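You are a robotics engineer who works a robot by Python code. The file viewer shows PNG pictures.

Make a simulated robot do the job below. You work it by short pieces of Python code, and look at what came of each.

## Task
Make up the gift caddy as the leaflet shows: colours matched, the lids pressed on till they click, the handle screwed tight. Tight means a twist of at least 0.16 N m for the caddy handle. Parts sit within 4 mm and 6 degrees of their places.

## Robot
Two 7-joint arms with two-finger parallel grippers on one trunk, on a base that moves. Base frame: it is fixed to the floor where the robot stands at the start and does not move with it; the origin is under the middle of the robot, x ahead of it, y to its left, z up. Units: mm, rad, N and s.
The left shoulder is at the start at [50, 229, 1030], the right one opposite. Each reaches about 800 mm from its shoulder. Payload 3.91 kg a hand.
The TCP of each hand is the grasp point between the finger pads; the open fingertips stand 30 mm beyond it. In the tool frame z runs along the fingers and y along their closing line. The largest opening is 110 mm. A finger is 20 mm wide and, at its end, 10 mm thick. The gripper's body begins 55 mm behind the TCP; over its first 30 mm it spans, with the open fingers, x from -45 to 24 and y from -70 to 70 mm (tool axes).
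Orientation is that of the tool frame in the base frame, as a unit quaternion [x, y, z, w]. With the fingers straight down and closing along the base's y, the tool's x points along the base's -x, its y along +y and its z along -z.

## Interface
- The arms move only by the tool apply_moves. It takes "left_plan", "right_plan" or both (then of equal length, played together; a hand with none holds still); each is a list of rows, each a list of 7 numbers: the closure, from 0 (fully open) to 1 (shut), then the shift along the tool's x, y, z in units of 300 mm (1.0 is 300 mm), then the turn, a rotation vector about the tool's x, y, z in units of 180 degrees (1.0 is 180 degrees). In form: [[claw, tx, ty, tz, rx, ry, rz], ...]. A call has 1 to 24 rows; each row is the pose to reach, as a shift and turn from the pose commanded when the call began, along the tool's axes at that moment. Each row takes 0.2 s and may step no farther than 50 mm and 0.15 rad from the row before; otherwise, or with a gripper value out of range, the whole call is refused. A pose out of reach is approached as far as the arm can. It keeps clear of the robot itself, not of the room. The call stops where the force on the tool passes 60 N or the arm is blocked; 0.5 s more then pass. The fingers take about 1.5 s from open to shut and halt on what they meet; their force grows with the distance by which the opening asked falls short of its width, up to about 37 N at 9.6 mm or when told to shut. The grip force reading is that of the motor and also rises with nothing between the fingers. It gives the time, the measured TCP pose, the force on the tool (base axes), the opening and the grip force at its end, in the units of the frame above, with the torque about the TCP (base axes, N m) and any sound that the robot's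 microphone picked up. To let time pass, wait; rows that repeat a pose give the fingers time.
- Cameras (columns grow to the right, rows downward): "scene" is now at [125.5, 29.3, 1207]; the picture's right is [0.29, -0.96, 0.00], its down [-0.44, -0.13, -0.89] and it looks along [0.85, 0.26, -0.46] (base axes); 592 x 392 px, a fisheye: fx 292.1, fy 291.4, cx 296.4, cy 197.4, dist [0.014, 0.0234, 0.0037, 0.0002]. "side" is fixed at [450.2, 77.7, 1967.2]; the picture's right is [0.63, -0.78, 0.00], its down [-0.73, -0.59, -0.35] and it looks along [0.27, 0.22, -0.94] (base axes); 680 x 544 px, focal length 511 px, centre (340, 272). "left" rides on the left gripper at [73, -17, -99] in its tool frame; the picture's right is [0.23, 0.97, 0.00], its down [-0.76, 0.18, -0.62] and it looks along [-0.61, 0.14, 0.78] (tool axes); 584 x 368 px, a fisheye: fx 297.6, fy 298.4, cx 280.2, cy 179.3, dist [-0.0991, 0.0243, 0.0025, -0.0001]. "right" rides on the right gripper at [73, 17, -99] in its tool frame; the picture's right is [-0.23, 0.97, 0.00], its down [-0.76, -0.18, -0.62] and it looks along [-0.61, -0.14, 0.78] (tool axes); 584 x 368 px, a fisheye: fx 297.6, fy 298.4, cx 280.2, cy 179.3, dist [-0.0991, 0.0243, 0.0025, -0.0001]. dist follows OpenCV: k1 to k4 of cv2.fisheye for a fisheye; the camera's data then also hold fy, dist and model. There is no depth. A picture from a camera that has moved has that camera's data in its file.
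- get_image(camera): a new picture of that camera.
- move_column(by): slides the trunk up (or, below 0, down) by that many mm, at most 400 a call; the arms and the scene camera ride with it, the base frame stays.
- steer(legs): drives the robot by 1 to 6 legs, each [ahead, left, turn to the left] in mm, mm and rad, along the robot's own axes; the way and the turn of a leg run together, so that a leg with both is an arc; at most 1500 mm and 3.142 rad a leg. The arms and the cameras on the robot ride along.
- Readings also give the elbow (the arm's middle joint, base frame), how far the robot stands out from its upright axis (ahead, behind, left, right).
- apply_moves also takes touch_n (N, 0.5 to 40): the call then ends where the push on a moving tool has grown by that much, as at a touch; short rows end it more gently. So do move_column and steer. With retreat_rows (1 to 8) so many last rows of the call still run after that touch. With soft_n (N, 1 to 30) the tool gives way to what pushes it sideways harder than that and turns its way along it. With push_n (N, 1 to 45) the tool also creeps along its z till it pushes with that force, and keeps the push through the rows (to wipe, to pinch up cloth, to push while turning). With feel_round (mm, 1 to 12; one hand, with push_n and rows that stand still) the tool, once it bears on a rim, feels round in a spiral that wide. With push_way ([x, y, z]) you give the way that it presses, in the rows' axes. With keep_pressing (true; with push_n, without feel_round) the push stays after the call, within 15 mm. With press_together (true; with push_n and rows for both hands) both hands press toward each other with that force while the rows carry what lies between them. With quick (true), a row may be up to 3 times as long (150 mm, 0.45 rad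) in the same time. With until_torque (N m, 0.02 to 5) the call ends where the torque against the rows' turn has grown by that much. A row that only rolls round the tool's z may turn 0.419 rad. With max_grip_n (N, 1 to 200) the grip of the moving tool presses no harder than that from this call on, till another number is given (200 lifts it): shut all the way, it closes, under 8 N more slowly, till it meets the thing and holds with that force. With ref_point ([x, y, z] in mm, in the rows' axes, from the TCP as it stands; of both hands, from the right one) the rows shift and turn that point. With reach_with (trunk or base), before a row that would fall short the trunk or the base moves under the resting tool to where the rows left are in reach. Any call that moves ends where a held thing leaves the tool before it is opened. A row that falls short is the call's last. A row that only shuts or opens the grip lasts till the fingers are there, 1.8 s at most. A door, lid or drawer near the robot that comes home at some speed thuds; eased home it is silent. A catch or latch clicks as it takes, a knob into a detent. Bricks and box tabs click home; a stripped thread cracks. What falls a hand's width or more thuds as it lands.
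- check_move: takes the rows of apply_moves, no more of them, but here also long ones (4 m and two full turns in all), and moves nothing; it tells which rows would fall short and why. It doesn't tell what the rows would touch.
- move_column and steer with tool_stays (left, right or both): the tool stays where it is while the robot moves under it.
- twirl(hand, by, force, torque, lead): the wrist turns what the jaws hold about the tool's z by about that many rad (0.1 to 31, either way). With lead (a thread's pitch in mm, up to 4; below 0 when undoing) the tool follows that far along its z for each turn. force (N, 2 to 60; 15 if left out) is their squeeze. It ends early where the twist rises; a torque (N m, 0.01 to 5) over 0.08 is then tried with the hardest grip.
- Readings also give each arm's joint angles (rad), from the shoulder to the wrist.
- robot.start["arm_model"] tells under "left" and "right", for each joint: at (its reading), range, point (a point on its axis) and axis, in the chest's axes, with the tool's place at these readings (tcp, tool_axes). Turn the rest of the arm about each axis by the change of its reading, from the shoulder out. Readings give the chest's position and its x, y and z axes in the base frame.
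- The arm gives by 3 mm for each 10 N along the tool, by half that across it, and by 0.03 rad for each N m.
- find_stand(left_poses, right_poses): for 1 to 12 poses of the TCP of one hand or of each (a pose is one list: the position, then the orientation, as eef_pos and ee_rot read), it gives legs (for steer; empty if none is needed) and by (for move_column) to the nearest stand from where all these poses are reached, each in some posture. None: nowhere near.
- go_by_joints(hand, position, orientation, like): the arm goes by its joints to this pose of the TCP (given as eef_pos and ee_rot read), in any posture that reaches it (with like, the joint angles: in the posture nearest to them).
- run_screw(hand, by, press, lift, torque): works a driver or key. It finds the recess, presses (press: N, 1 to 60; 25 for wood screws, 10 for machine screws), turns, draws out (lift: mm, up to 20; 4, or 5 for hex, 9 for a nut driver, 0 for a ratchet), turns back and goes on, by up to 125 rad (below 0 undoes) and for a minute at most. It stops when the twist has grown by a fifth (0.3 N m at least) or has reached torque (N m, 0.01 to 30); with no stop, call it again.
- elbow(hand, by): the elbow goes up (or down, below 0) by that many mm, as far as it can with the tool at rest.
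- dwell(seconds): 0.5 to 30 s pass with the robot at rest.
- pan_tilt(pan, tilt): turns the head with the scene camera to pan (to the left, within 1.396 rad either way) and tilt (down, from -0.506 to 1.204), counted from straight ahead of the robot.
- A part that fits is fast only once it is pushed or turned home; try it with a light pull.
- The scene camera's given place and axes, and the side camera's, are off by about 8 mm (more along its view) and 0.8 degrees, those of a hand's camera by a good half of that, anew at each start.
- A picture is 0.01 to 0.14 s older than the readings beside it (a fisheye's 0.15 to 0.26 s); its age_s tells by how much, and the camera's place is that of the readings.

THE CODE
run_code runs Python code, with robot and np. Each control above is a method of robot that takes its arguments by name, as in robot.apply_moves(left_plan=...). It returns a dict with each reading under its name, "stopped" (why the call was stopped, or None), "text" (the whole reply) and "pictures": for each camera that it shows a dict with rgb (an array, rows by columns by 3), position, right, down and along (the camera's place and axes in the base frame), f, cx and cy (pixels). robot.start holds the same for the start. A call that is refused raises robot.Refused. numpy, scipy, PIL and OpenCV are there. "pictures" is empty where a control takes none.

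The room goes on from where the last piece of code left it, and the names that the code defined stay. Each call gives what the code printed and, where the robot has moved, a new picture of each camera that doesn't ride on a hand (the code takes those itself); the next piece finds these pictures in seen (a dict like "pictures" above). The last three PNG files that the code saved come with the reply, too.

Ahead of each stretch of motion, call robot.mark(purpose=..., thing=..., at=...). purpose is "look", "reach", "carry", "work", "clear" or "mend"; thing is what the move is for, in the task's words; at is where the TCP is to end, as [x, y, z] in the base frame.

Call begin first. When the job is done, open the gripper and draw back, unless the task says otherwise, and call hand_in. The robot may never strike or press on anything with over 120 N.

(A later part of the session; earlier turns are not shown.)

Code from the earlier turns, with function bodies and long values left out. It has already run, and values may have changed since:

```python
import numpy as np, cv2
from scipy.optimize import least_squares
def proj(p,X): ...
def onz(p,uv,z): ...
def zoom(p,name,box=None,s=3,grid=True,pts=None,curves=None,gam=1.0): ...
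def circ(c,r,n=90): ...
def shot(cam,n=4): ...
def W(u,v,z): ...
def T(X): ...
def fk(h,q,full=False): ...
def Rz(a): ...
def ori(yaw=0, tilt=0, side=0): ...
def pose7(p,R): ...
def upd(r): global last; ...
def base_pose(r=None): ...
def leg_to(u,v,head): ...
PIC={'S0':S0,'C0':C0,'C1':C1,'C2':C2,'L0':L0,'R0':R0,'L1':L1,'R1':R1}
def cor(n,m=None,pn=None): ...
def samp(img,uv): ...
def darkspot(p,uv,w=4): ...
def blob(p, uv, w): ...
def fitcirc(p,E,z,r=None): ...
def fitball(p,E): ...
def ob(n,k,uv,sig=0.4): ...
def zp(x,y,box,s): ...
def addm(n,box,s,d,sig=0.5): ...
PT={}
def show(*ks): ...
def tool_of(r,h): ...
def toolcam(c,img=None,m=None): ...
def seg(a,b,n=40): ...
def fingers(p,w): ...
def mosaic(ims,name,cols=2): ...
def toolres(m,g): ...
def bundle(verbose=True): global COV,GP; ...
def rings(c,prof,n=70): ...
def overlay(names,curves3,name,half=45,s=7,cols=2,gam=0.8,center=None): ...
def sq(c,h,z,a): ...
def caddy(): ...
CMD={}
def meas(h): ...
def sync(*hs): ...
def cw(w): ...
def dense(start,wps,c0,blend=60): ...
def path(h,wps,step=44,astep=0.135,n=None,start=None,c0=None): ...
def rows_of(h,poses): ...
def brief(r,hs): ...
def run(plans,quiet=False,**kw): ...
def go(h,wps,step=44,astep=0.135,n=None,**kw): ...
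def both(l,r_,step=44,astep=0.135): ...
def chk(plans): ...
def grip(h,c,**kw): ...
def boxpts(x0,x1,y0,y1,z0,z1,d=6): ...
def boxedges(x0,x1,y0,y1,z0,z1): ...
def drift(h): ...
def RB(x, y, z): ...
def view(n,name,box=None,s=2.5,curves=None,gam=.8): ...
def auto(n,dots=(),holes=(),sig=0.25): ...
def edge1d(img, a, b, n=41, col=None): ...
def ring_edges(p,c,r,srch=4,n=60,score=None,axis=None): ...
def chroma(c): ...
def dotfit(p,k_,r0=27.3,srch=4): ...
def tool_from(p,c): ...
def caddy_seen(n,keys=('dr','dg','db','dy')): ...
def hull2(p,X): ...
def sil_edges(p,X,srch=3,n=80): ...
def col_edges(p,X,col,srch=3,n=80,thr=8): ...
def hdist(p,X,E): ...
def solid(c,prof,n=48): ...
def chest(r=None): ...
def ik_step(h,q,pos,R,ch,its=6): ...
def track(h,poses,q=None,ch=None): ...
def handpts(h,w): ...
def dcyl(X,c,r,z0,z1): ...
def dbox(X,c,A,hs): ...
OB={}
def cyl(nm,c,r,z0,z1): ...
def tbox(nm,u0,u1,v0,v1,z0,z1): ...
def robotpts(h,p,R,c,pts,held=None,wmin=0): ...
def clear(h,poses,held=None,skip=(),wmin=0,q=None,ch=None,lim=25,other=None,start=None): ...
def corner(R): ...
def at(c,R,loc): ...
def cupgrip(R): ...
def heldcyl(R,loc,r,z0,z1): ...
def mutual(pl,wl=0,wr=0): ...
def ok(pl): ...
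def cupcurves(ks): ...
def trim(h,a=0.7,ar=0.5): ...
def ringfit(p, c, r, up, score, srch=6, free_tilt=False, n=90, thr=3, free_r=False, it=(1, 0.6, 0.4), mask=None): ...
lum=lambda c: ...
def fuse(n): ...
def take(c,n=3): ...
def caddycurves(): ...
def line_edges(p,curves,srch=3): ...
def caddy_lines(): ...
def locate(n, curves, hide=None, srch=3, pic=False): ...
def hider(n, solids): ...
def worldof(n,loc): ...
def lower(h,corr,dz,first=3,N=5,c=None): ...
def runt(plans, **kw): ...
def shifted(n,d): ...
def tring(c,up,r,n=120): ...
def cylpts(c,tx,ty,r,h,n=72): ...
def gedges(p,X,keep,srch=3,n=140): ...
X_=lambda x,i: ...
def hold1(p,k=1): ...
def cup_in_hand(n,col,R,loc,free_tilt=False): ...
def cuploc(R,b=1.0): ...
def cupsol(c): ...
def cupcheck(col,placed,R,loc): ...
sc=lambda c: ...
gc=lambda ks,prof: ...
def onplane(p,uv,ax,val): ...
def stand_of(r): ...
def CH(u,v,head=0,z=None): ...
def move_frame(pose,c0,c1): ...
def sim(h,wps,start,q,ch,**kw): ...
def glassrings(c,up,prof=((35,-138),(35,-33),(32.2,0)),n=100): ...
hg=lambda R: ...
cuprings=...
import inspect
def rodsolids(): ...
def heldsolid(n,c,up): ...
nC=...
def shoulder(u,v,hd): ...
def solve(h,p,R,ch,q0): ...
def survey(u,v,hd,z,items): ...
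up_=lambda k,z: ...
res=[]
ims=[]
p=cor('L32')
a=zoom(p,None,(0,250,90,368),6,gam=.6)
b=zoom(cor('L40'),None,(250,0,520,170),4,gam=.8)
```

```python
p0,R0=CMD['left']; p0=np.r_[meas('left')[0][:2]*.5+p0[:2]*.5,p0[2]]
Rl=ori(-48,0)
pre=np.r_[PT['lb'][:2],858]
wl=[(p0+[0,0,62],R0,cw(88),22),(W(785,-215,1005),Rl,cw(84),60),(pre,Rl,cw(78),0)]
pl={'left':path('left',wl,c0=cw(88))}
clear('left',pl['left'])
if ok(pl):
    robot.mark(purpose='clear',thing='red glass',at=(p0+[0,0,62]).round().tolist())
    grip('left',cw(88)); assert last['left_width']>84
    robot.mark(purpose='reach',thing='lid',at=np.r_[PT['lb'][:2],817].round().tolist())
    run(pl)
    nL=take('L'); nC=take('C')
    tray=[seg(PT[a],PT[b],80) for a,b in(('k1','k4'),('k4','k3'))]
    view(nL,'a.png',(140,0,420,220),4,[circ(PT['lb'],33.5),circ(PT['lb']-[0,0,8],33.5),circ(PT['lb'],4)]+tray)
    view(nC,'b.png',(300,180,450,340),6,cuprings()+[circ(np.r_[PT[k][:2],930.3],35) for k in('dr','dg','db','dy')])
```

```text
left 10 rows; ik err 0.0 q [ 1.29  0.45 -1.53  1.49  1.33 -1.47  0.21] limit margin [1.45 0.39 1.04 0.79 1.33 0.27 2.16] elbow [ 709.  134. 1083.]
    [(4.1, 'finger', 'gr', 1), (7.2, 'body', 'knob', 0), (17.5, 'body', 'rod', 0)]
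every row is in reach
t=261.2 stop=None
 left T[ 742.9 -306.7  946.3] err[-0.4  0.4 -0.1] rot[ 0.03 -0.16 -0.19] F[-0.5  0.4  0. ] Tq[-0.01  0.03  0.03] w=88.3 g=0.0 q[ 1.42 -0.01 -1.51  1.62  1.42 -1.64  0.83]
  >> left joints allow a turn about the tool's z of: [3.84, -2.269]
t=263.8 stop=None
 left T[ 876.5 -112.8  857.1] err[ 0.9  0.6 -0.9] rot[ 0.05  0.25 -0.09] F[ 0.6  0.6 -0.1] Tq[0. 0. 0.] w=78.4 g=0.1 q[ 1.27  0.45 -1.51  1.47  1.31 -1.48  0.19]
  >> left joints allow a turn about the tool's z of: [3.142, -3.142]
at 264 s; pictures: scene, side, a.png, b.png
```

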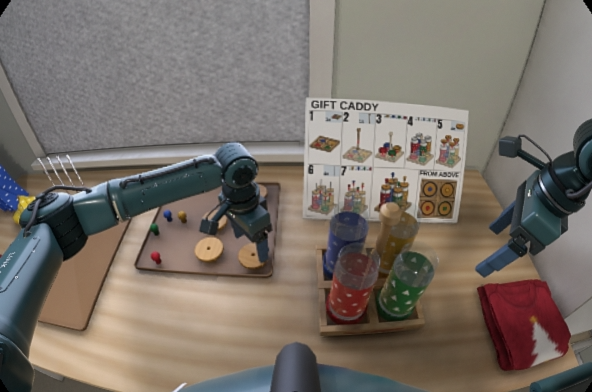

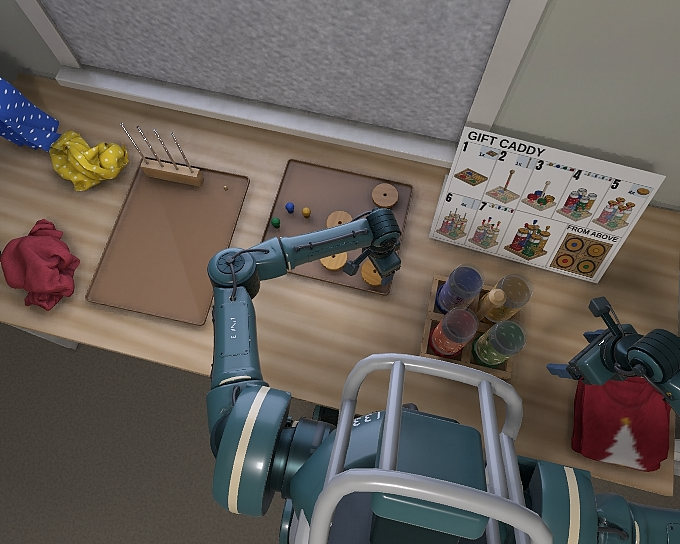

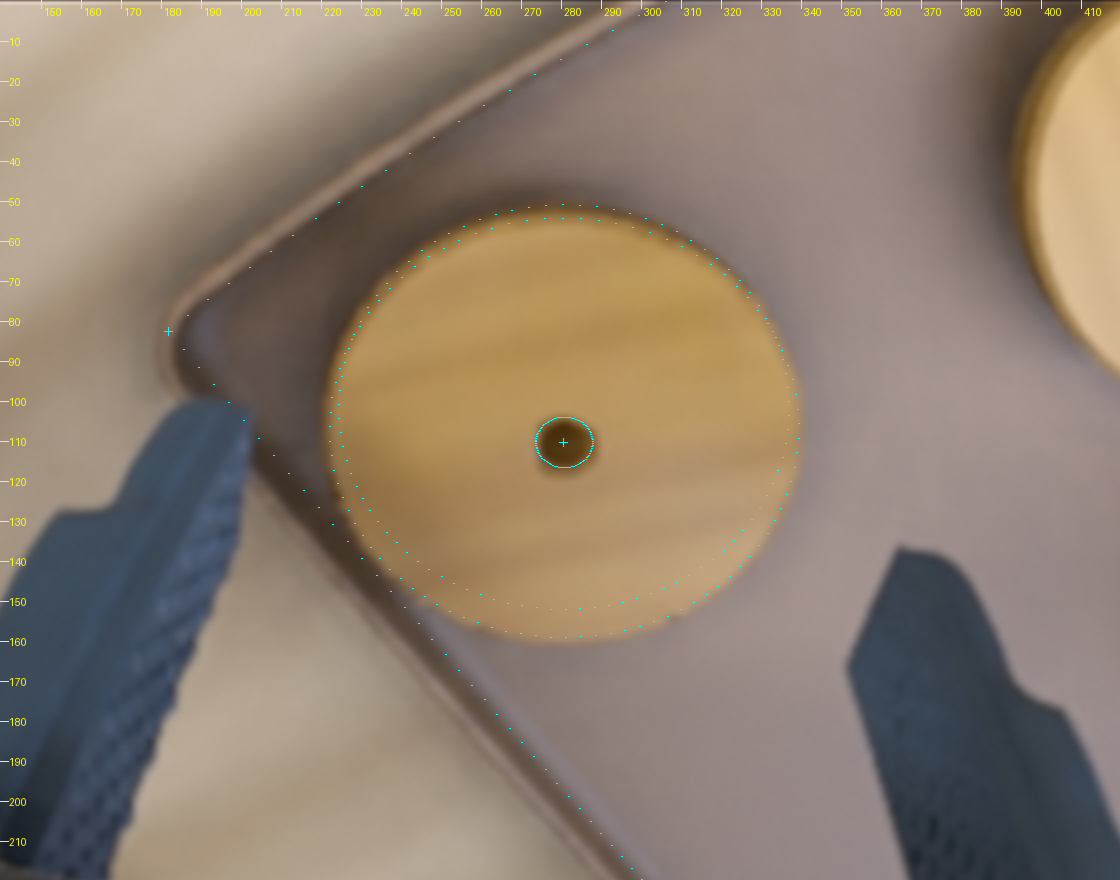

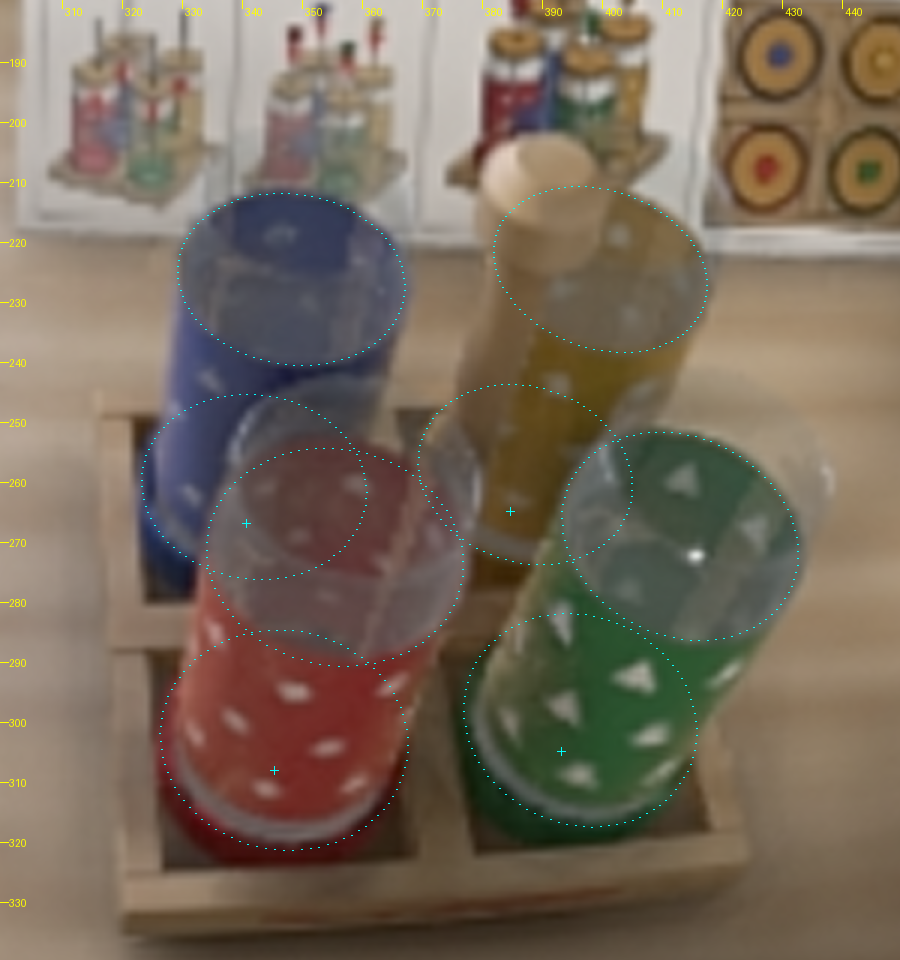

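```python
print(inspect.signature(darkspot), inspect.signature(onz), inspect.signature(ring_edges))
def gray(rgb): return rgb.astype(float).mean(2)
def yel(rgb): 
    a=rgb.astype(float); return (a[...,0]+a[...,1])/2-a[...,2]
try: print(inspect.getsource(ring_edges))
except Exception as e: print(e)
p=cor(nL)
```

```text
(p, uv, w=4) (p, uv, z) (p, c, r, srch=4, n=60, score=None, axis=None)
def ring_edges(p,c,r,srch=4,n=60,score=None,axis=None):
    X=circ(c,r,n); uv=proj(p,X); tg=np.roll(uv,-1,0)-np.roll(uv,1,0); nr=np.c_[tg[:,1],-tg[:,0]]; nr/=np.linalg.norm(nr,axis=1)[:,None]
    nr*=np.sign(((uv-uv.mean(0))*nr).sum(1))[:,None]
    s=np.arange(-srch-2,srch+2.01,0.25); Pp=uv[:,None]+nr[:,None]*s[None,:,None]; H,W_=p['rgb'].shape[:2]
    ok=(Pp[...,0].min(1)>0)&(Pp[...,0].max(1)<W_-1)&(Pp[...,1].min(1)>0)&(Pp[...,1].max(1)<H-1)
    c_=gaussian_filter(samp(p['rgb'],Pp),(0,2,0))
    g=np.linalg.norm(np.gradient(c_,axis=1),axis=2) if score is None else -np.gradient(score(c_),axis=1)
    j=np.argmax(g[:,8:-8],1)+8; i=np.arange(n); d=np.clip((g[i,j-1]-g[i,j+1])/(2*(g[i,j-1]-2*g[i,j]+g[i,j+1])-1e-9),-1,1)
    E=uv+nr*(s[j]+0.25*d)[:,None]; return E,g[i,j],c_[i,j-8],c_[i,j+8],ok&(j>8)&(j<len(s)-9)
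at 264 s; pictures: none, as the robot has not moved
```

```python
def holefit(p,c,r=4.0,srch=5):
    # hole in a lid's top at the given height: outward rise of brightness
    c=np.array(c,float)
    for sr in(srch,2.5,2):
        E,g,ci,co,ok_=ring_edges(p,c,r,min(sr,3) if r<6 else sr,48,lambda a:-a.mean(-1))
        X=onz(p,E[ok_],c[2]); f=lambda y:np.linalg.norm(X[:,:2]-y[:2],axis=1)-y[2]
        s=least_squares(f,np.r_[c[:2],r],loss='cauchy',f_scale=0.15); c[:2]=s.x[:2]
    return c,s.x[2],np.median(abs(s.fun))
def discfit(p,c,r=34,srch=5,mask=None,score=None,free=True):
    c=np.array(c,float)
    for sr in(srch,3,2):
        E,g,ci,co,ok_=ring_edges(p,c,r,sr,120,score or yel)
        if mask is not None: ok_&=~mask(E)
        X=onz(p,E[ok_],c[2]); f=lambda y:np.r_[np.linalg.norm(X[:,:2]-y[:2],axis=1)-y[2],(y[2]-r)*(0.01 if free else 30)]
        s=least_squares(f,np.r_[c[:2],r],loss='cauchy',f_scale=0.2); c[:2]=s.x[:2]; r=s.x[2]
    return c,r,np.median(abs(s.fun)),E[ok_]
h,rh,e=holefit(p,PT['lb']); print(T(h).round(2),rh,e)
c,r_,e,E=discfit(p,PT['lb']-[0,0,1]); print(T(c).round(2),r_,e)
t,R=tool_from(p,'L'); print('tool',T(t).round(2),'cmd',T(CMD['left'][0]).round(2))
zoom(p,'a.png',(200,35,360,175),7,pts=E,curves=[proj(p,circ(h,rh))])
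```

```text
[ 875.74 -113.46  800.68] 3.8183905143702708 0.10727980000051529
[ 875.73 -113.74  799.68] 34.60217523379053 0.1506365776549572
tool [ 876.15 -113.26  857.7 ] cmd [ 875.59 -113.47  858.  ]
at 264 s; pictures: a.png
```

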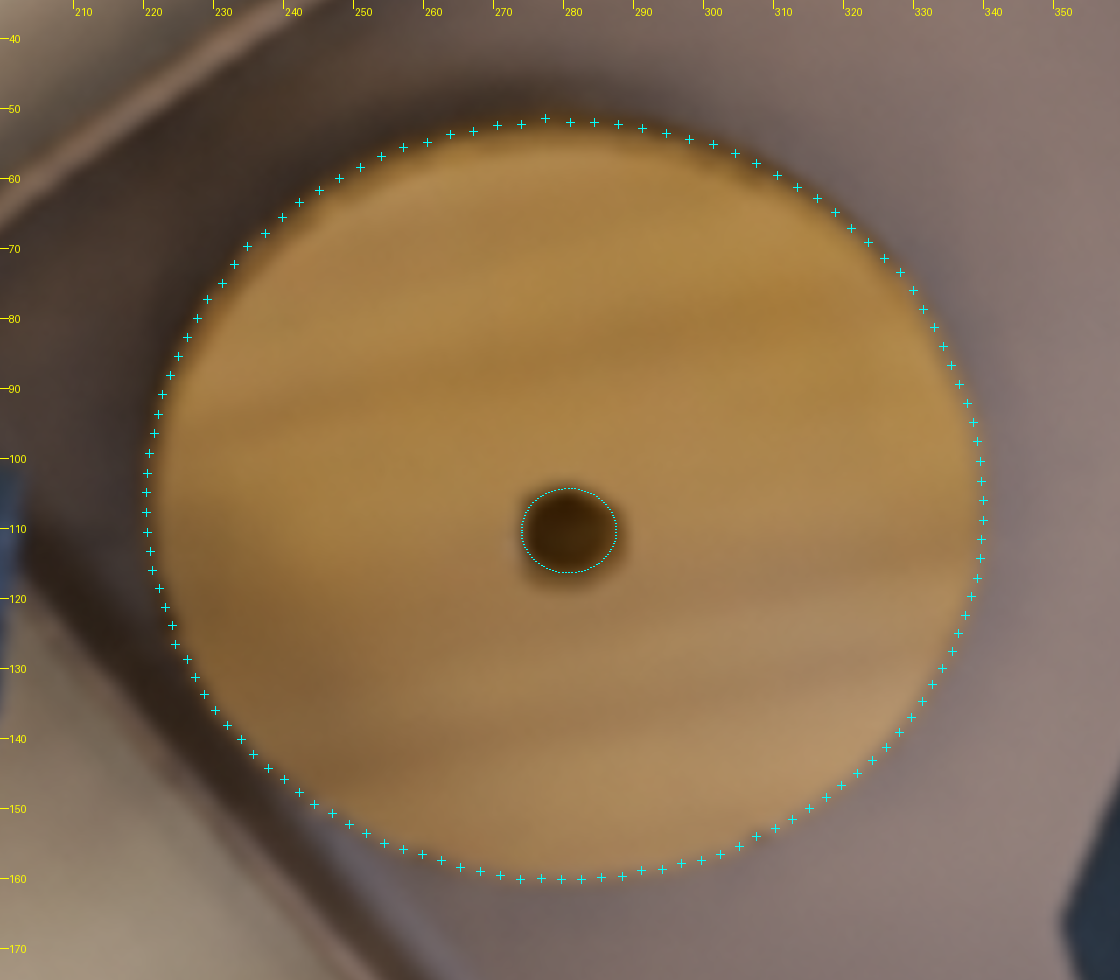

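```python
g=np.r_[(CMD['left'][0]+(0.5*(h+c)-t)*0.6)[:2],817.0]
pl={'left':path('left',[(g,Rl,cw(77),0)],step=18)}
if ok(pl):
    r=run(pl); assert not r['stopped']
    nL=take('L'); tc=toolcam('L',PIC[nL])
    hh,rh,e=holefit(tc,[0,0,16.3]) if 0 else (None,None,None)
    p=cor(nL); h2,rh,e=holefit(p,h); t,R=tool_from(p,'L'); print('lid in tool',(R.T@(h2-t)).round(2),rh,e)
    view(nL,'a.png',(170,40,400,230),4.5,[circ(h2,34.8),circ(h2,rh)])
```

```text
every row is in reach
t=265.1 stop=None
 left T[ 876.5 -113.2  818. ] err[1.1 0.5 1. ] rot[ 0.09 -0.07 -0.09] F[ 0.1 -0.2 -0.2] Tq[ 0.01 -0.03  0.01] w=77.5 g=0.1 q[ 1.23  0.43 -1.56  1.42  1.28 -1.4   0.18]
  >> left joints allow a turn about the tool's z of: [3.142, -3.665]
lid in tool [ 0.3  -0.32 17.45] 3.8292564822472706 0.10122342293804998
at 265 s; pictures: scene, side, a.png
```

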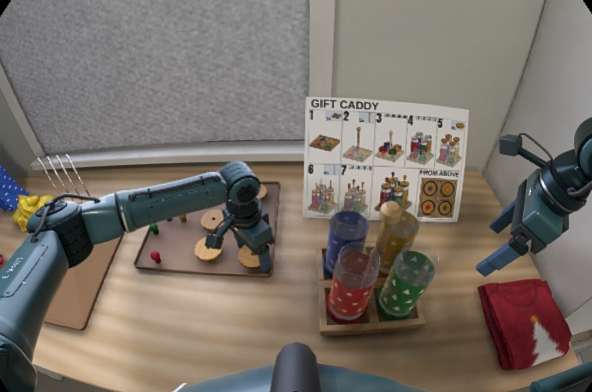

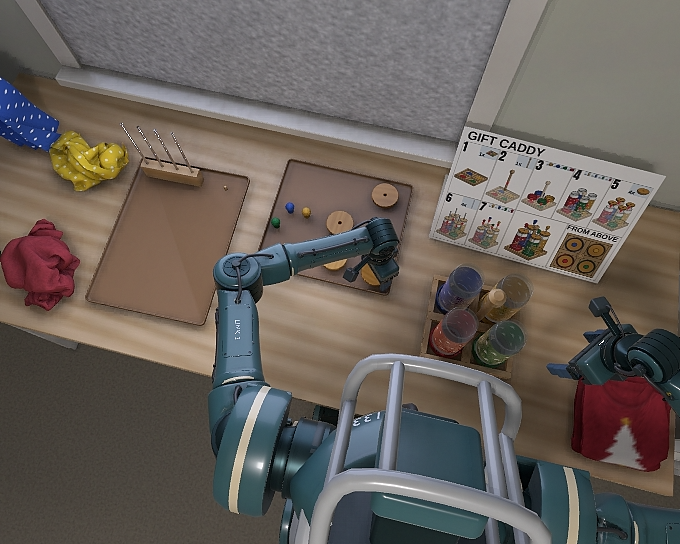

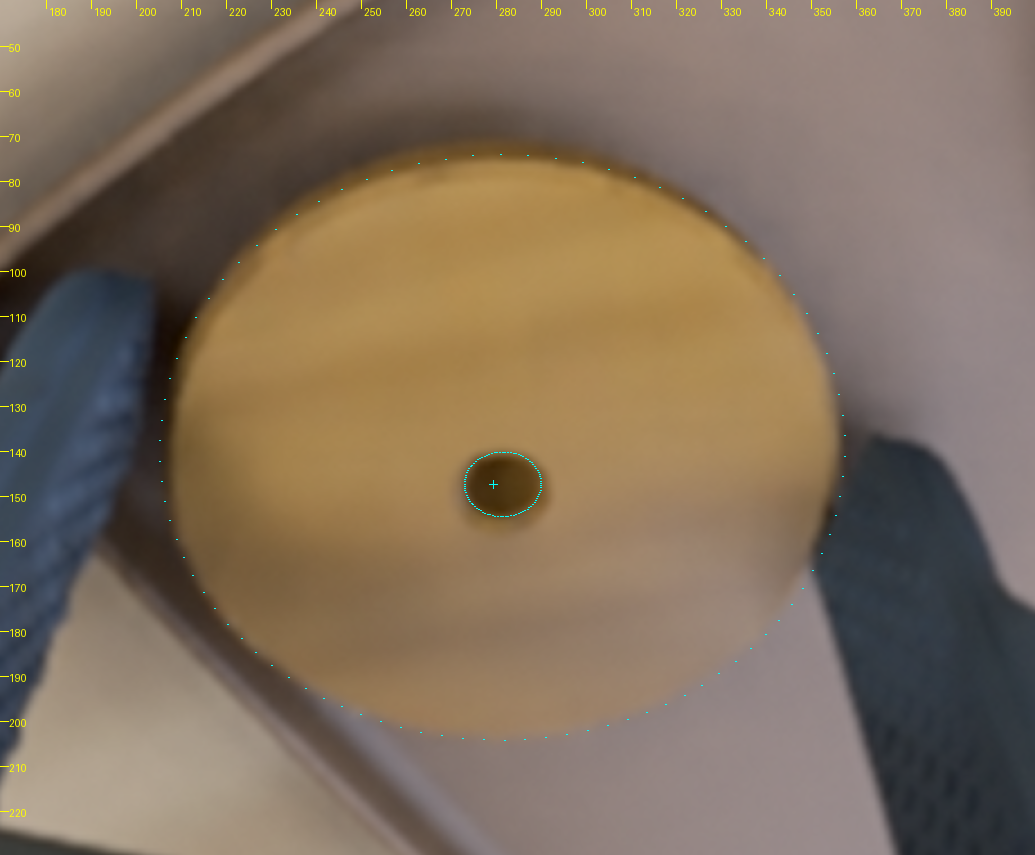

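```python
p0,R0=CMD['left']; p1=p0-[0,0,0.8]
r=run({'left':[(p1,R0,1.0)]},max_grip_n=200)
nL=take('L'); p=cor(nL); h2,rh,e=holefit(p,h2); t,R=tool_from(p,'L'); LLOC=R.T@(h2-t); print('lid in tool',LLOC.round(2),rh,e)
view(nL,'a.png',(170,40,400,230),4.5,[circ(h2,34),circ(h2,rh)])
```

```text
t=266.1 stop=None
 left T[ 875.3 -113.5  815.4] err[-0.   0.2 -0.8] rot[ 0.    0.   -0.09] F[0.6 0.5 0.9] Tq[0.03 0.03 0.  ] w=67.4 g=37.1 q[ 1.23  0.43 -1.56  1.42  1.28 -1.4   0.18]
  >> left joints allow a turn about the tool's z of: [3.142, -3.665]
lid in tool [ 0.7  -0.14 15.85] 3.7794827683649084 0.05962303794061574
at 266 s; pictures: scene, side, a.png
```

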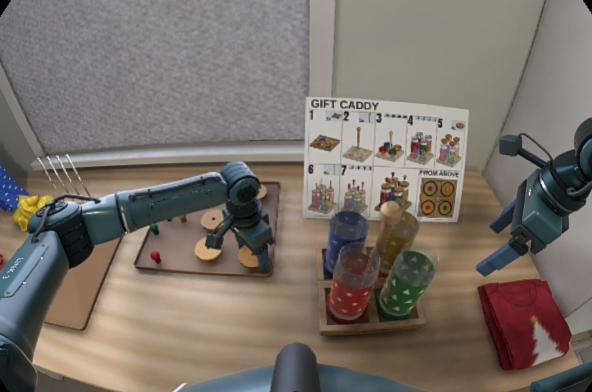

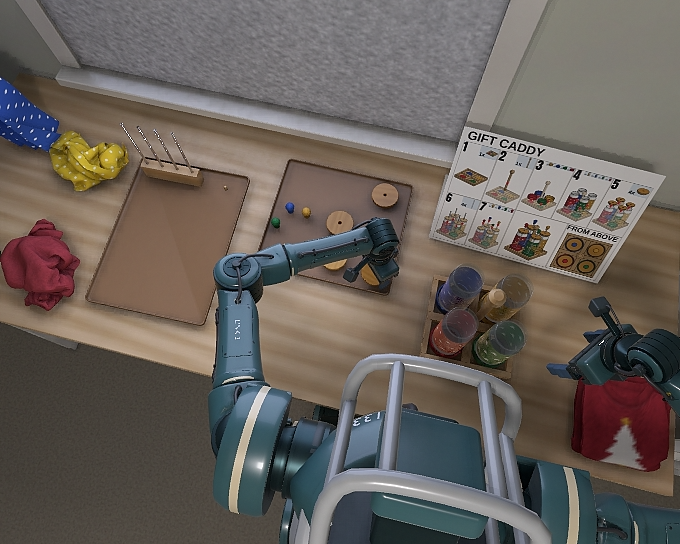

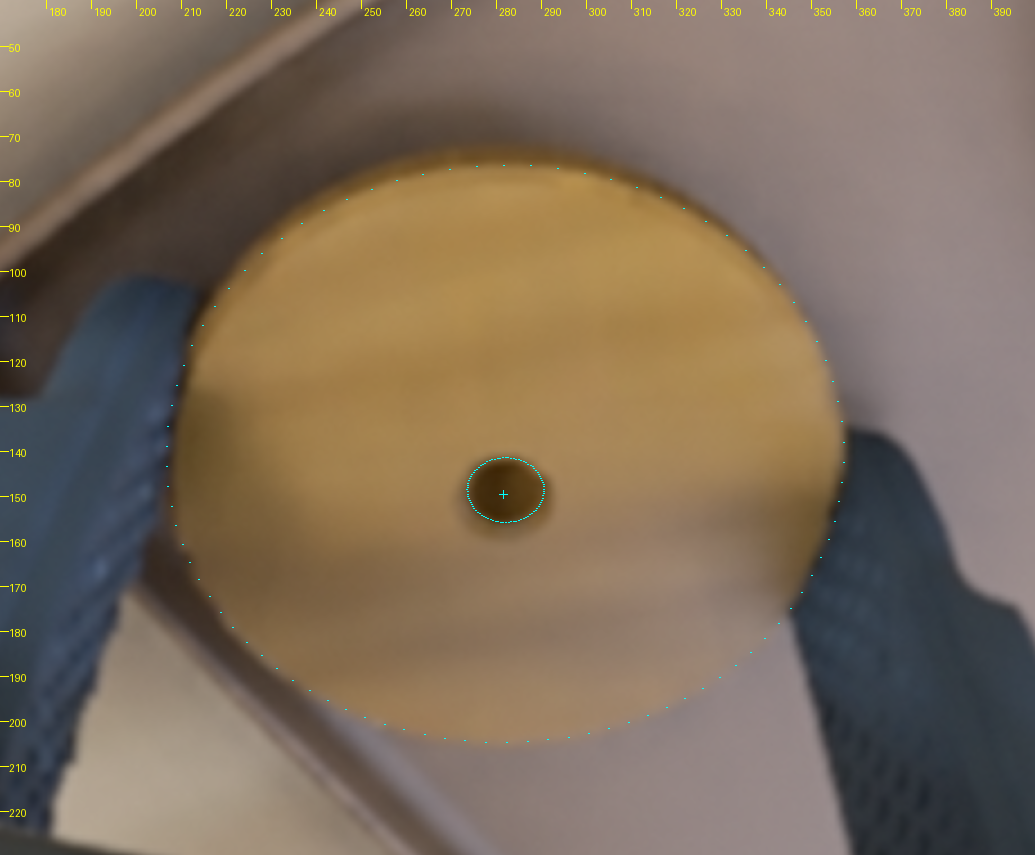

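```python
LLOC=np.array([0.1,0,16.2])
hl=lambda R,loc:heldcyl(R,loc,34,-16,0)
GT={k:np.r_[PT['d'+k][:2],963.3] for k in 'rgby'}
GT['r']=GT['r']+W(1,0,0)-W(0,0,0)
Rr=ori(-45,0)
hov=at(GT['r']+[0,0,15.7+9],Rr,LLOC)
p1=CMD['left'][0]
wl=[(p1+[0,0,45],Rl,1.0,25),(W(790,-205,1015),Rr,1.0,60),(hov+W(-4,12,8)-W(0,0,0),Rr,1.0,10),(hov,Rr,1.0,0)]
pl={'left':path('left',wl,step=40)}
OB.pop('lb',None)
clear('left',pl['left'],hl(Rl,LLOC),wmin=68)
if ok(pl):
    robot.mark(purpose='carry',thing='lid for the red glass',at=(hov-[0,0,17]).round().tolist())
    r=run(pl)
    nL=take('L'); nC=take('C'); p=cor(nL); t,R=tool_from(p,'L')
    def gl2(k,d=0): return glassrings(GT[k]+d,np.array([0,0,1.]),((35,-138),(35,-33),(32.2,0)))
    view(nL,'a.png',(170,10,400,230),4.5,[circ(t+R@LLOC,34)]+gl2('r'))
    view(nC,'b.png',(310,200,410,300),9,[circ(t+R@LLOC,34)]+gl2('r'))
```

```text
left 11 rows; ik err 0.0 q [ 1.51 -0.02 -1.41  1.61  1.52 -1.73  0.84] limit margin [1.45 0.38 1.01 0.78 1.32 0.25 2.15] elbow [ 741.  -10. 1148.]
    [(7.9, 'held', 'table', 0), (8.0, 'held', 'gr', 10), (10.1, 'finger', 'table', 0), (10.2, 'finger', 'gr', 10), (23.8, 'held', 'knob', 10)]
every row is in reach
t=268.8 stop=None
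 left T[ 745.6 -305.4 1004.8] err[0.5 1.6 0.6] rot[ 0.09 -0.07  0.17] F[-0.1 -0.2  0.9] Tq[ 0.02 -0.02 -0.02] w=67.4 g=37.5 q[ 1.51 -0.02 -1.41  1.61  1.52 -1.73  0.84]
  >> left joints allow a turn about the tool's z of: [3.84, -2.094]
at 269 s; pictures: scene, side, a.png, b.png
```

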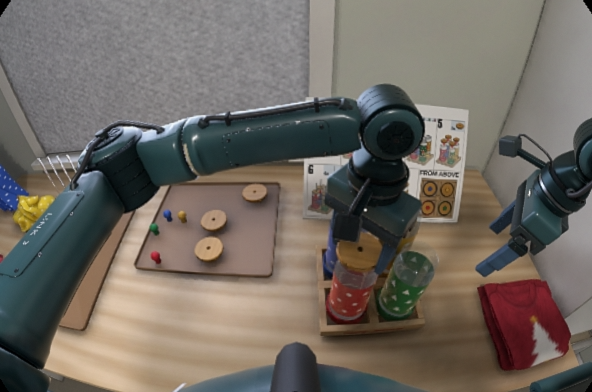

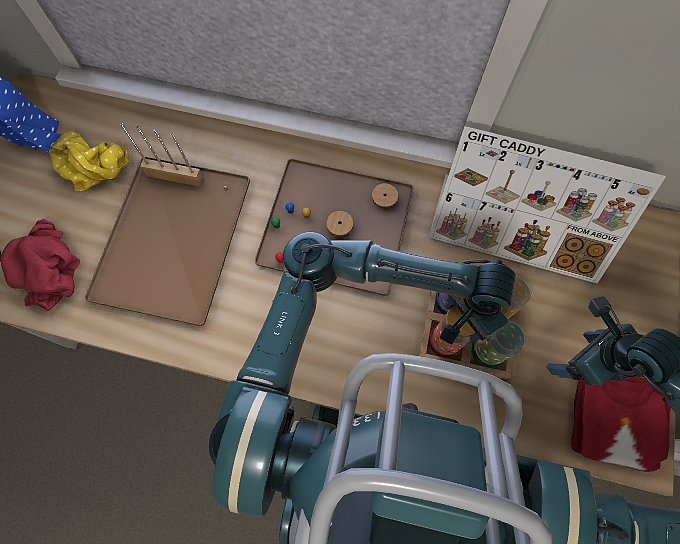

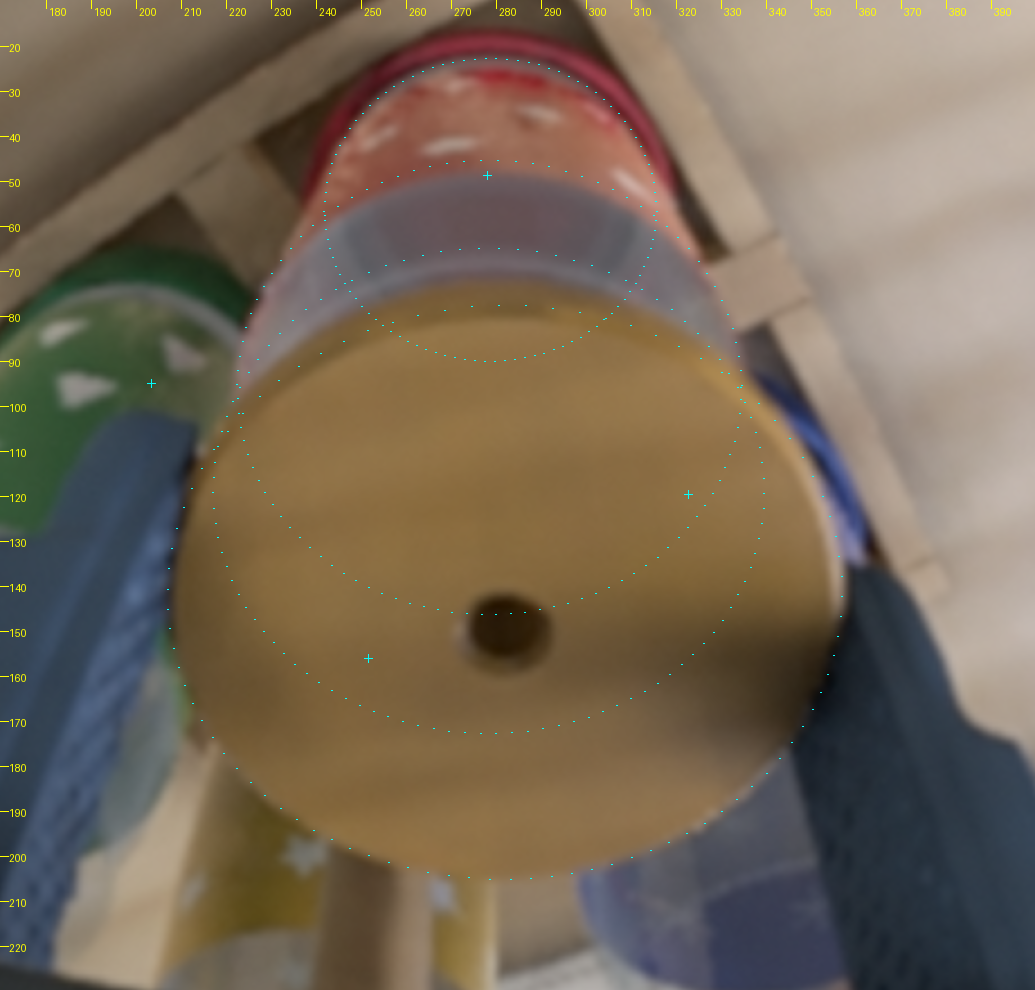

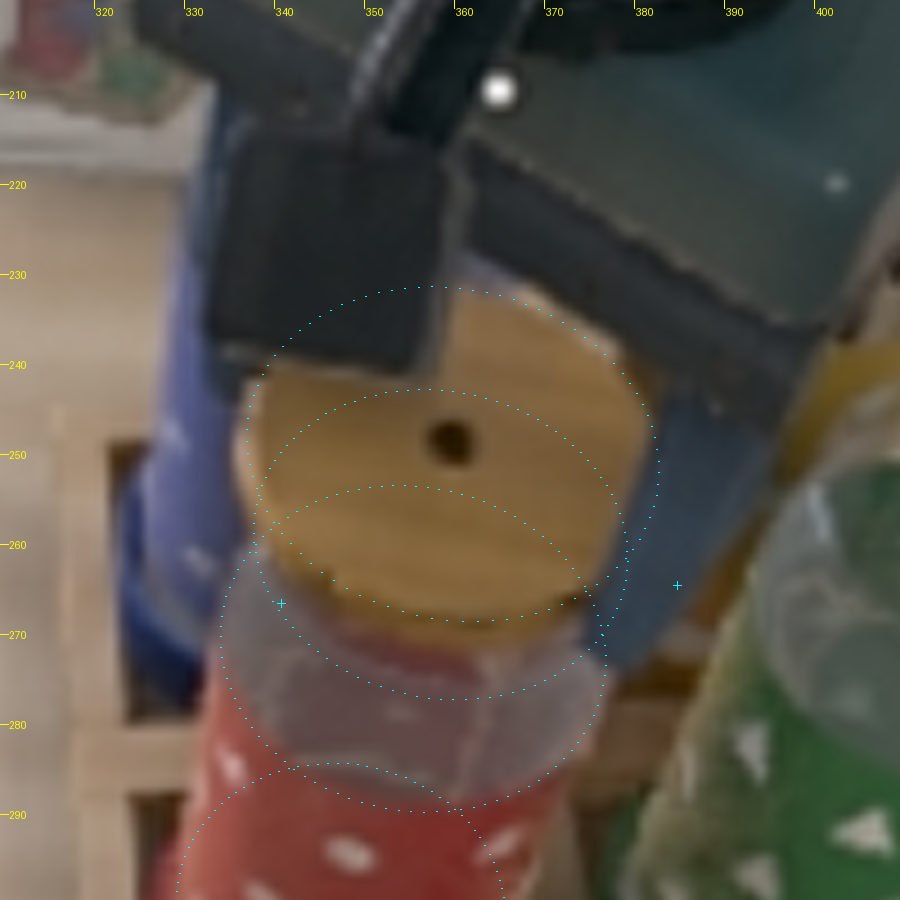

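```python
def lidsol(n,loc,upl=np.array([0,0,-1.])):
    t,R=tool_from(cor(n),n[0]); return np.vstack([tring(loc+dz*upl,upl,r_,40) for r_,dz in((34,0),(34,-8),(29,-16))])@R.T+t
def glassfit(n,k,loc,upl=np.array([0,0,-1.]),extra=(),srch=5,pic='a.png'):
    p=cor(n); hd=hider(n,rodsolids()+[lidsol(n,loc,upl)]+list(extra)); t,R=tool_from(p,n[0])
    c=GT[k]-[0,0,33]
    for sr in(srch,3,2):
        E,g,ci,co,ok_=ring_edges(p,c,35.3,sr,120); ok_&=~hd(E)&(g>np.percentile(g[ok_&~hd(E)],25))
        X=onz(p,E[ok_],c[2]); f=lambda y:np.linalg.norm(X[:,:2]-y,axis=1)-35.3
        s=least_squares(f,c[:2],loss='cauchy',f_scale=0.2); c=np.r_[s.x,c[2]]
    lid=t+R@loc; rel=c+[0,0,33]-lid
    print(n,'glass',T(c).round(2),'lid',T(lid).round(2),'glass-lid',T(rel).round(2),'n',ok_.sum(),'err %.2f'%np.median(abs(s.fun)))
    if pic: zoom(p,pic,(190,10,380,170),5.5,pts=E[ok_],curves=[proj(p,x) for x in glassrings(c+[0,0,33],np.array([0,0,1.]),((35.3,-138),(35.3,-33),(32.2,0)))+[tring(lid,R@upl,34)]],gam=.8)
    return c+[0,0,33],rel
cg,rel=glassfit(nL,'r',LLOC)
print('cmd-tool',T(CMD['left'][0]-t).round(2))
```

```text
L52 glass [ 743.9 -306.1  930.3] lid [ 745.71 -305.28  988.72] glass-lid [ -1.81  -0.82 -25.42] n 28 err 0.32
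cmd-tool [-0.7  -1.59 -0.72]
at 269 s; pictures: a.png
```

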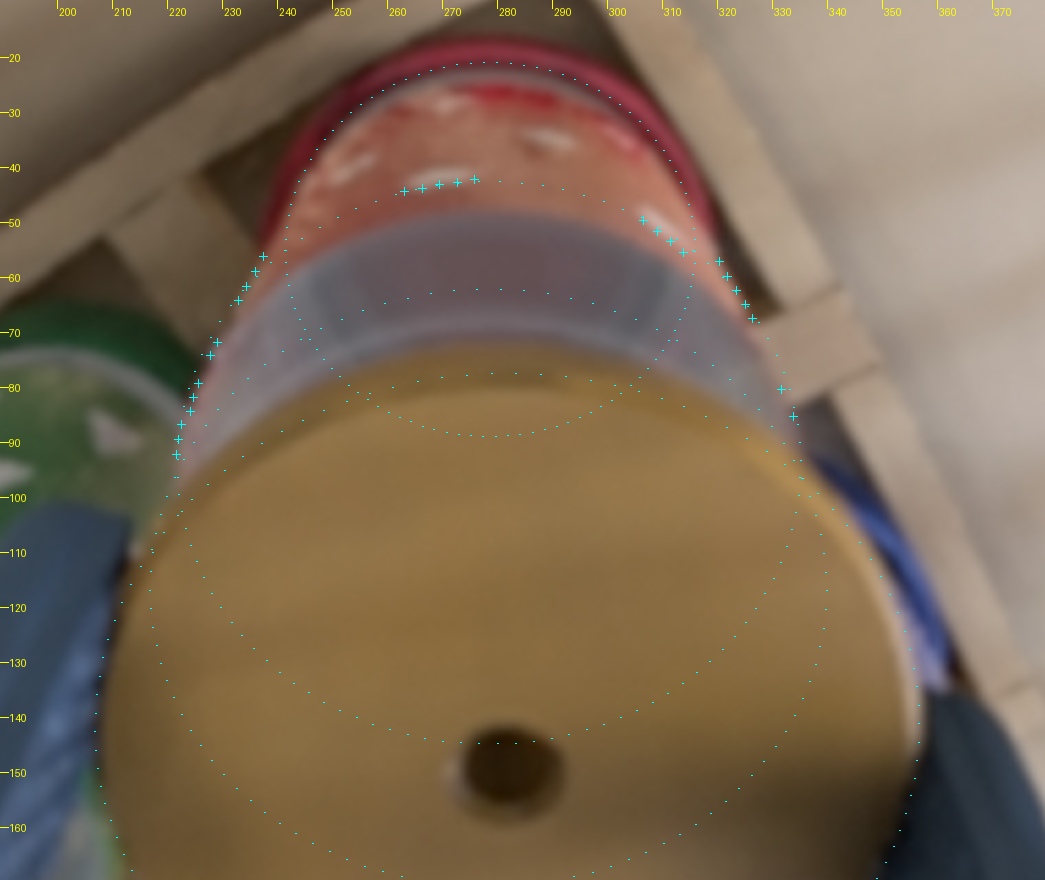

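```python
SC={'r':lambda a:-(a[...,0]-a[...,2]),'b':lambda a:-(a[...,2]-a[...,1]),'g':lambda a:-(a[...,1]-a[...,2]),'y':lambda a:-(a[...,0]-a[...,2])}
def glassfit(n,k,loc,upl=np.array([0,0,-1.]),extra=(),srch=5,pic='a.png',c0=None):
    p=cor(n); hd=hider(n,rodsolids()+[lidsol(n,loc,upl)]+list(extra)); t,R=tool_from(p,n[0])
    c=(GT[k] if c0 is None else c0)-[0,0,33]
    for sr in(srch,3,2):
        E,g,ci,co,ok_=ring_edges(p,c,35.2,sr,160,SC[k]); ok_&=~hd(E)
        X=onz(p,E,c[2]); v=p['position'][:2]-c[:2]; ok_&=((X[:,:2]-c[:2])@v/np.linalg.norm(v)>35*np.cos(np.radians(52)))
        ok_&=g>0.4*np.median(g[ok_]); X=X[ok_]
        f=lambda y:np.linalg.norm(X[:,:2]-y,axis=1)-35.2
        s=least_squares(f,c[:2],loss='cauchy',f_scale=0.2); c=np.r_[s.x,c[2]]
    lid=t+R@loc; rel=c+[0,0,33]-lid
    print(n,'glass',T(c).round(2),'lid',T(lid).round(2),'glass-lid',T(rel).round(2),'n',ok_.sum(),'err %.2f'%np.median(abs(s.fun)))
    if pic: zoom(p,pic,(190,10,380,170),5.5,pts=E[ok_],curves=[proj(p,x) for x in glassrings(c+[0,0,33],np.array([0,0,1.]),((35.2,-138),(35.2,-33),(32.2,0)))+[tring(lid,R@upl,34)]],gam=.8)
    return c+[0,0,33],rel
cg,rel=glassfit(nL,'r',LLOC)
d=locate(nL,caddy_lines(),hider(nL,rodsolids()+[lidsol(nL,LLOC)]+[solid(PT['d'+k][:2],[(40,800),(40,818),(36,965)]) for k in 'rgby']),srch=4)
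```

```text
L52 glass [ 746.55 -307.6   930.3 ] lid [ 745.71 -305.28  988.72] glass-lid [  0.84  -2.33 -25.42] n 46 err 0.06
L52 shift [-0.62 -0.1   0.71] 49 of 67
at 269 s; pictures: a.png
```

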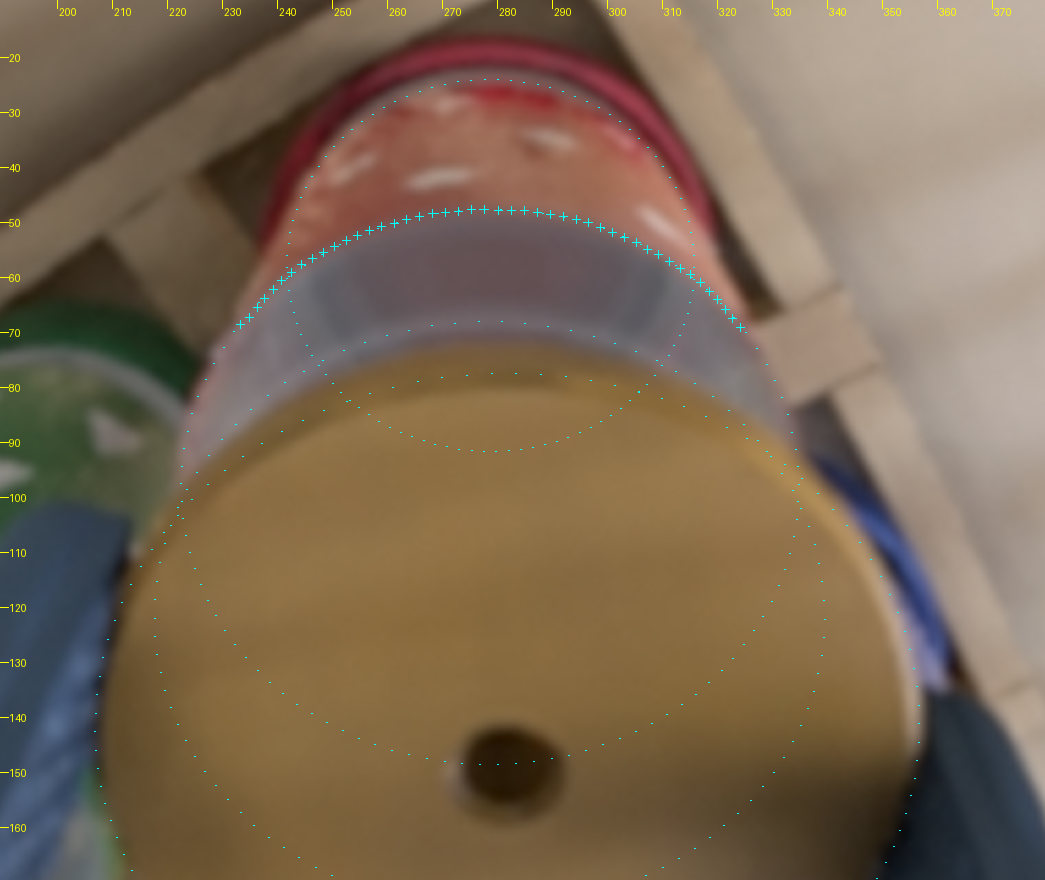

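```python
corr=W(0.3,-1.5,0)-W(0,0,0)
pl={'left':lower('left',corr,19,first=2,N=6)}
if ok(pl):
    r=runt(pl,touch_n=4)
    print([ (k,v) for k,v in r.items() if 'sound' in k])
    nL=take('L'); nC=take('C')
    cg,rel=glassfit(nL,'r',LLOC,c0=cg)
    t,R=tool_from(cor(nL),'L'); print('cmd-tool',T(CMD['left'][0]-t).round(2))
    view(nC,'b.png',(310,200,410,300),9,[circ(t+R@LLOC,34)]+gl2('r'))
```

```text
every row is in reach
t=270.8 stop=stopped in row 6 (left hand): the force on the tool changed by as much as was asked; the commanded pose now lies on the row's line, as far along as the tool got
 left T[ 745.  -307.1  988.7] err[-0.4  1.4  3.5] rot[ 0.09 -0.07  0.06] F[-0.2  0.2  0.9] Tq[ 0.02  0.01 -0.01] w=67.4 g=37.4 q[ 1.48 -0.02 -1.44  1.61  1.48 -1.71  0.83]
  >> left joints allow a turn about the tool's z of: [3.84, -2.094]
  >> heard: snap
  >> stopped in row 6 (left hand): the force on the tool changed by as much as was asked; the commanded pose now lies on the row's line, as far along as the tool got
[]
L53 glass [ 745.27 -306.82  930.3 ] lid [ 745.61 -306.64  972.75] glass-lid [-0.34 -0.18 -9.45] n 46 err 0.05
cmd-tool [-0.29 -1.75 -0.85]
at 271 s; pictures: scene, side, a.png, b.png
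```

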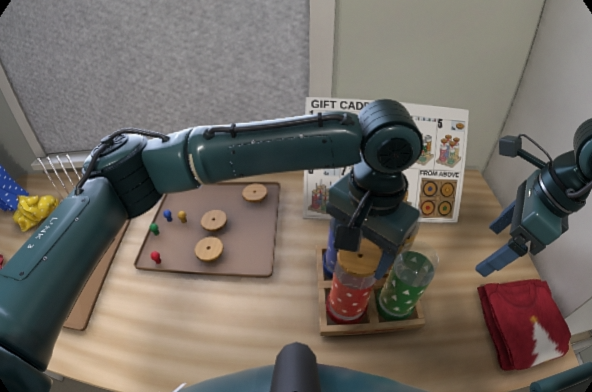

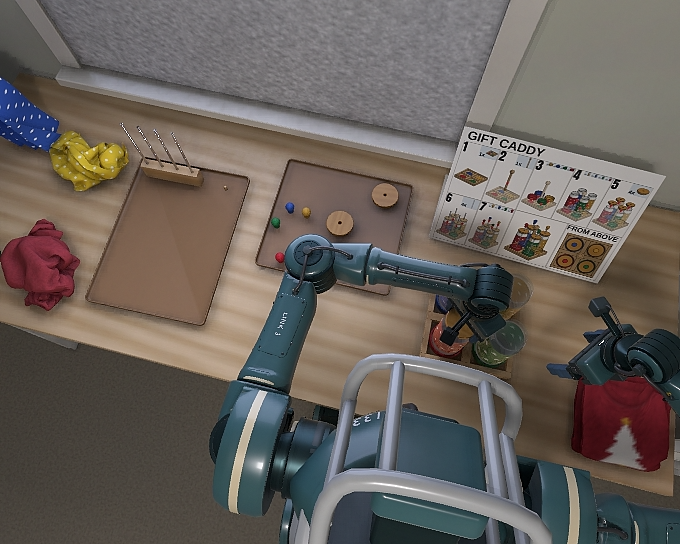

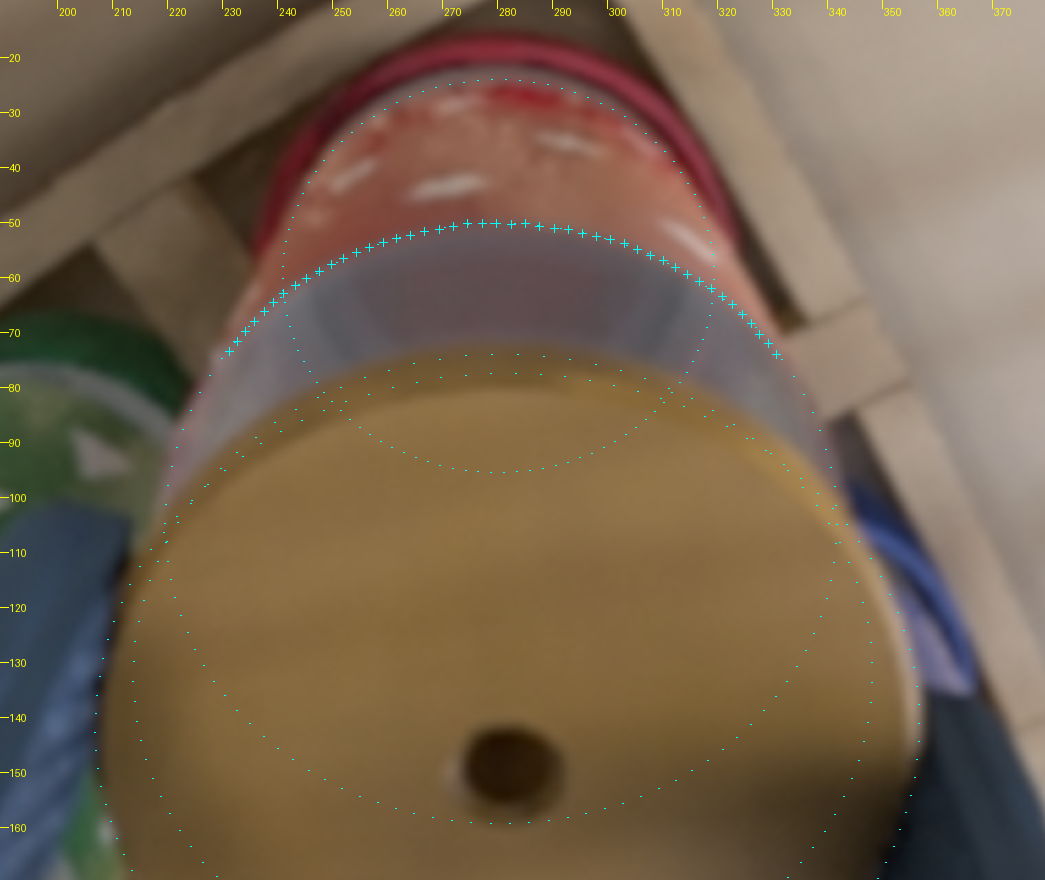

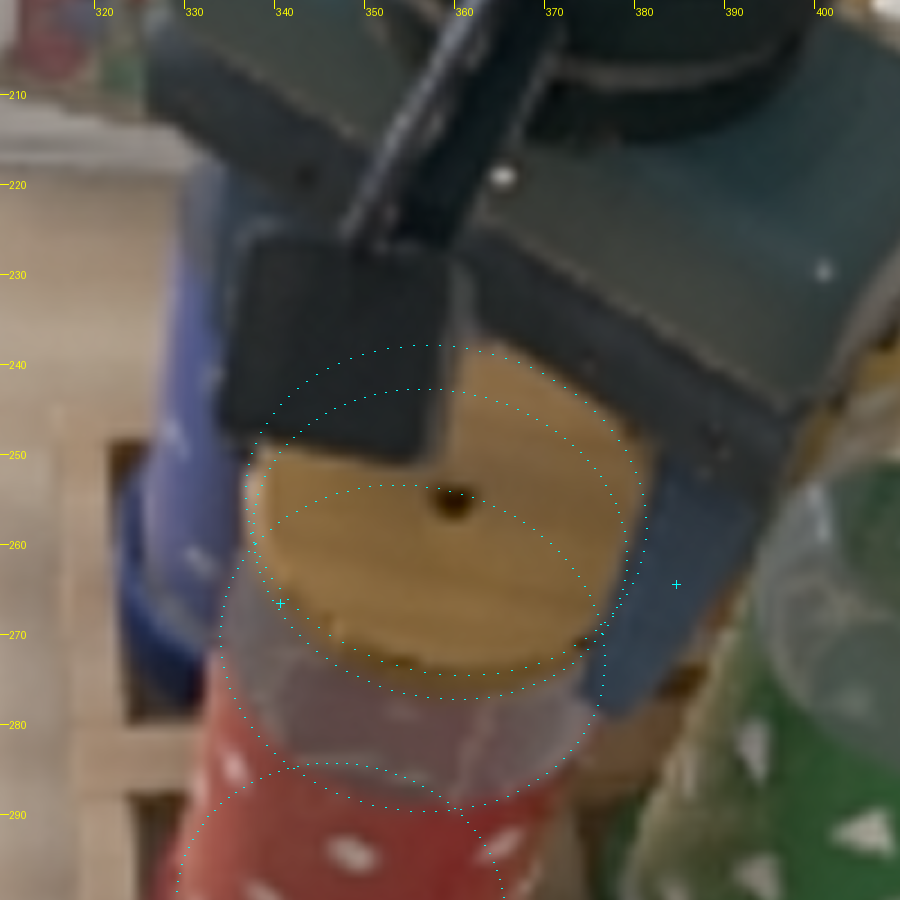

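```python
p0,R0=CMD['left']; p1=p0+W(-1.0,0.3,5.5)-W(0,0,0)
robot.mark(purpose='work',thing='lid on the red glass',at=p1.round().tolist())
r=run({'left':[(p1,R0,1.0)]*3})
nL=take('L'); t,R=tool_from(cor(nL),'L')
cg2,rel=glassfit(nL,'r',LLOC,c0=cg)
a=zoom(PIC['L53'],None,(220,5,340,95),5); b=zoom(PIC[nL],None,(220,5,340,95),5); mosaic([a,b],'b.png',2)
print([l for l in r['text'].split('\n') if 'force' in l])
```

```text
t=271.4 stop=None
 left T[ 746.1 -307.5  993.5] err[ 1.7  0.7 -0.1] rot[ 0.09 -0.07  0.06] F[-0.5 -0.2 -3.5] Tq[0.04 0.   0.  ] w=67.4 g=36.7 q[ 1.49 -0.02 -1.43  1.61  1.49 -1.72  0.84]
  >> left joints allow a turn about the tool's z of: [3.84, -2.094]
L54 glass [ 746.76 -308.    930.3 ] lid [ 746.2  -307.27  977.8 ] glass-lid [  0.55  -0.73 -14.5 ] n 47 err 0.12
['left_contact_force: [-0.4, -0.4, -3.5]', 'left_mean force: [-0.26, -0.24, -1.98]', 'left_finger_force: 36.7', 'right_contact_force: [1.0, 0.1, 0.0]', 'right_mean force: [0.0, 0.16, 0.43]', 'right_finger_force: 0.1']
at 271 s; pictures: scene, side, a.png, b.png
```

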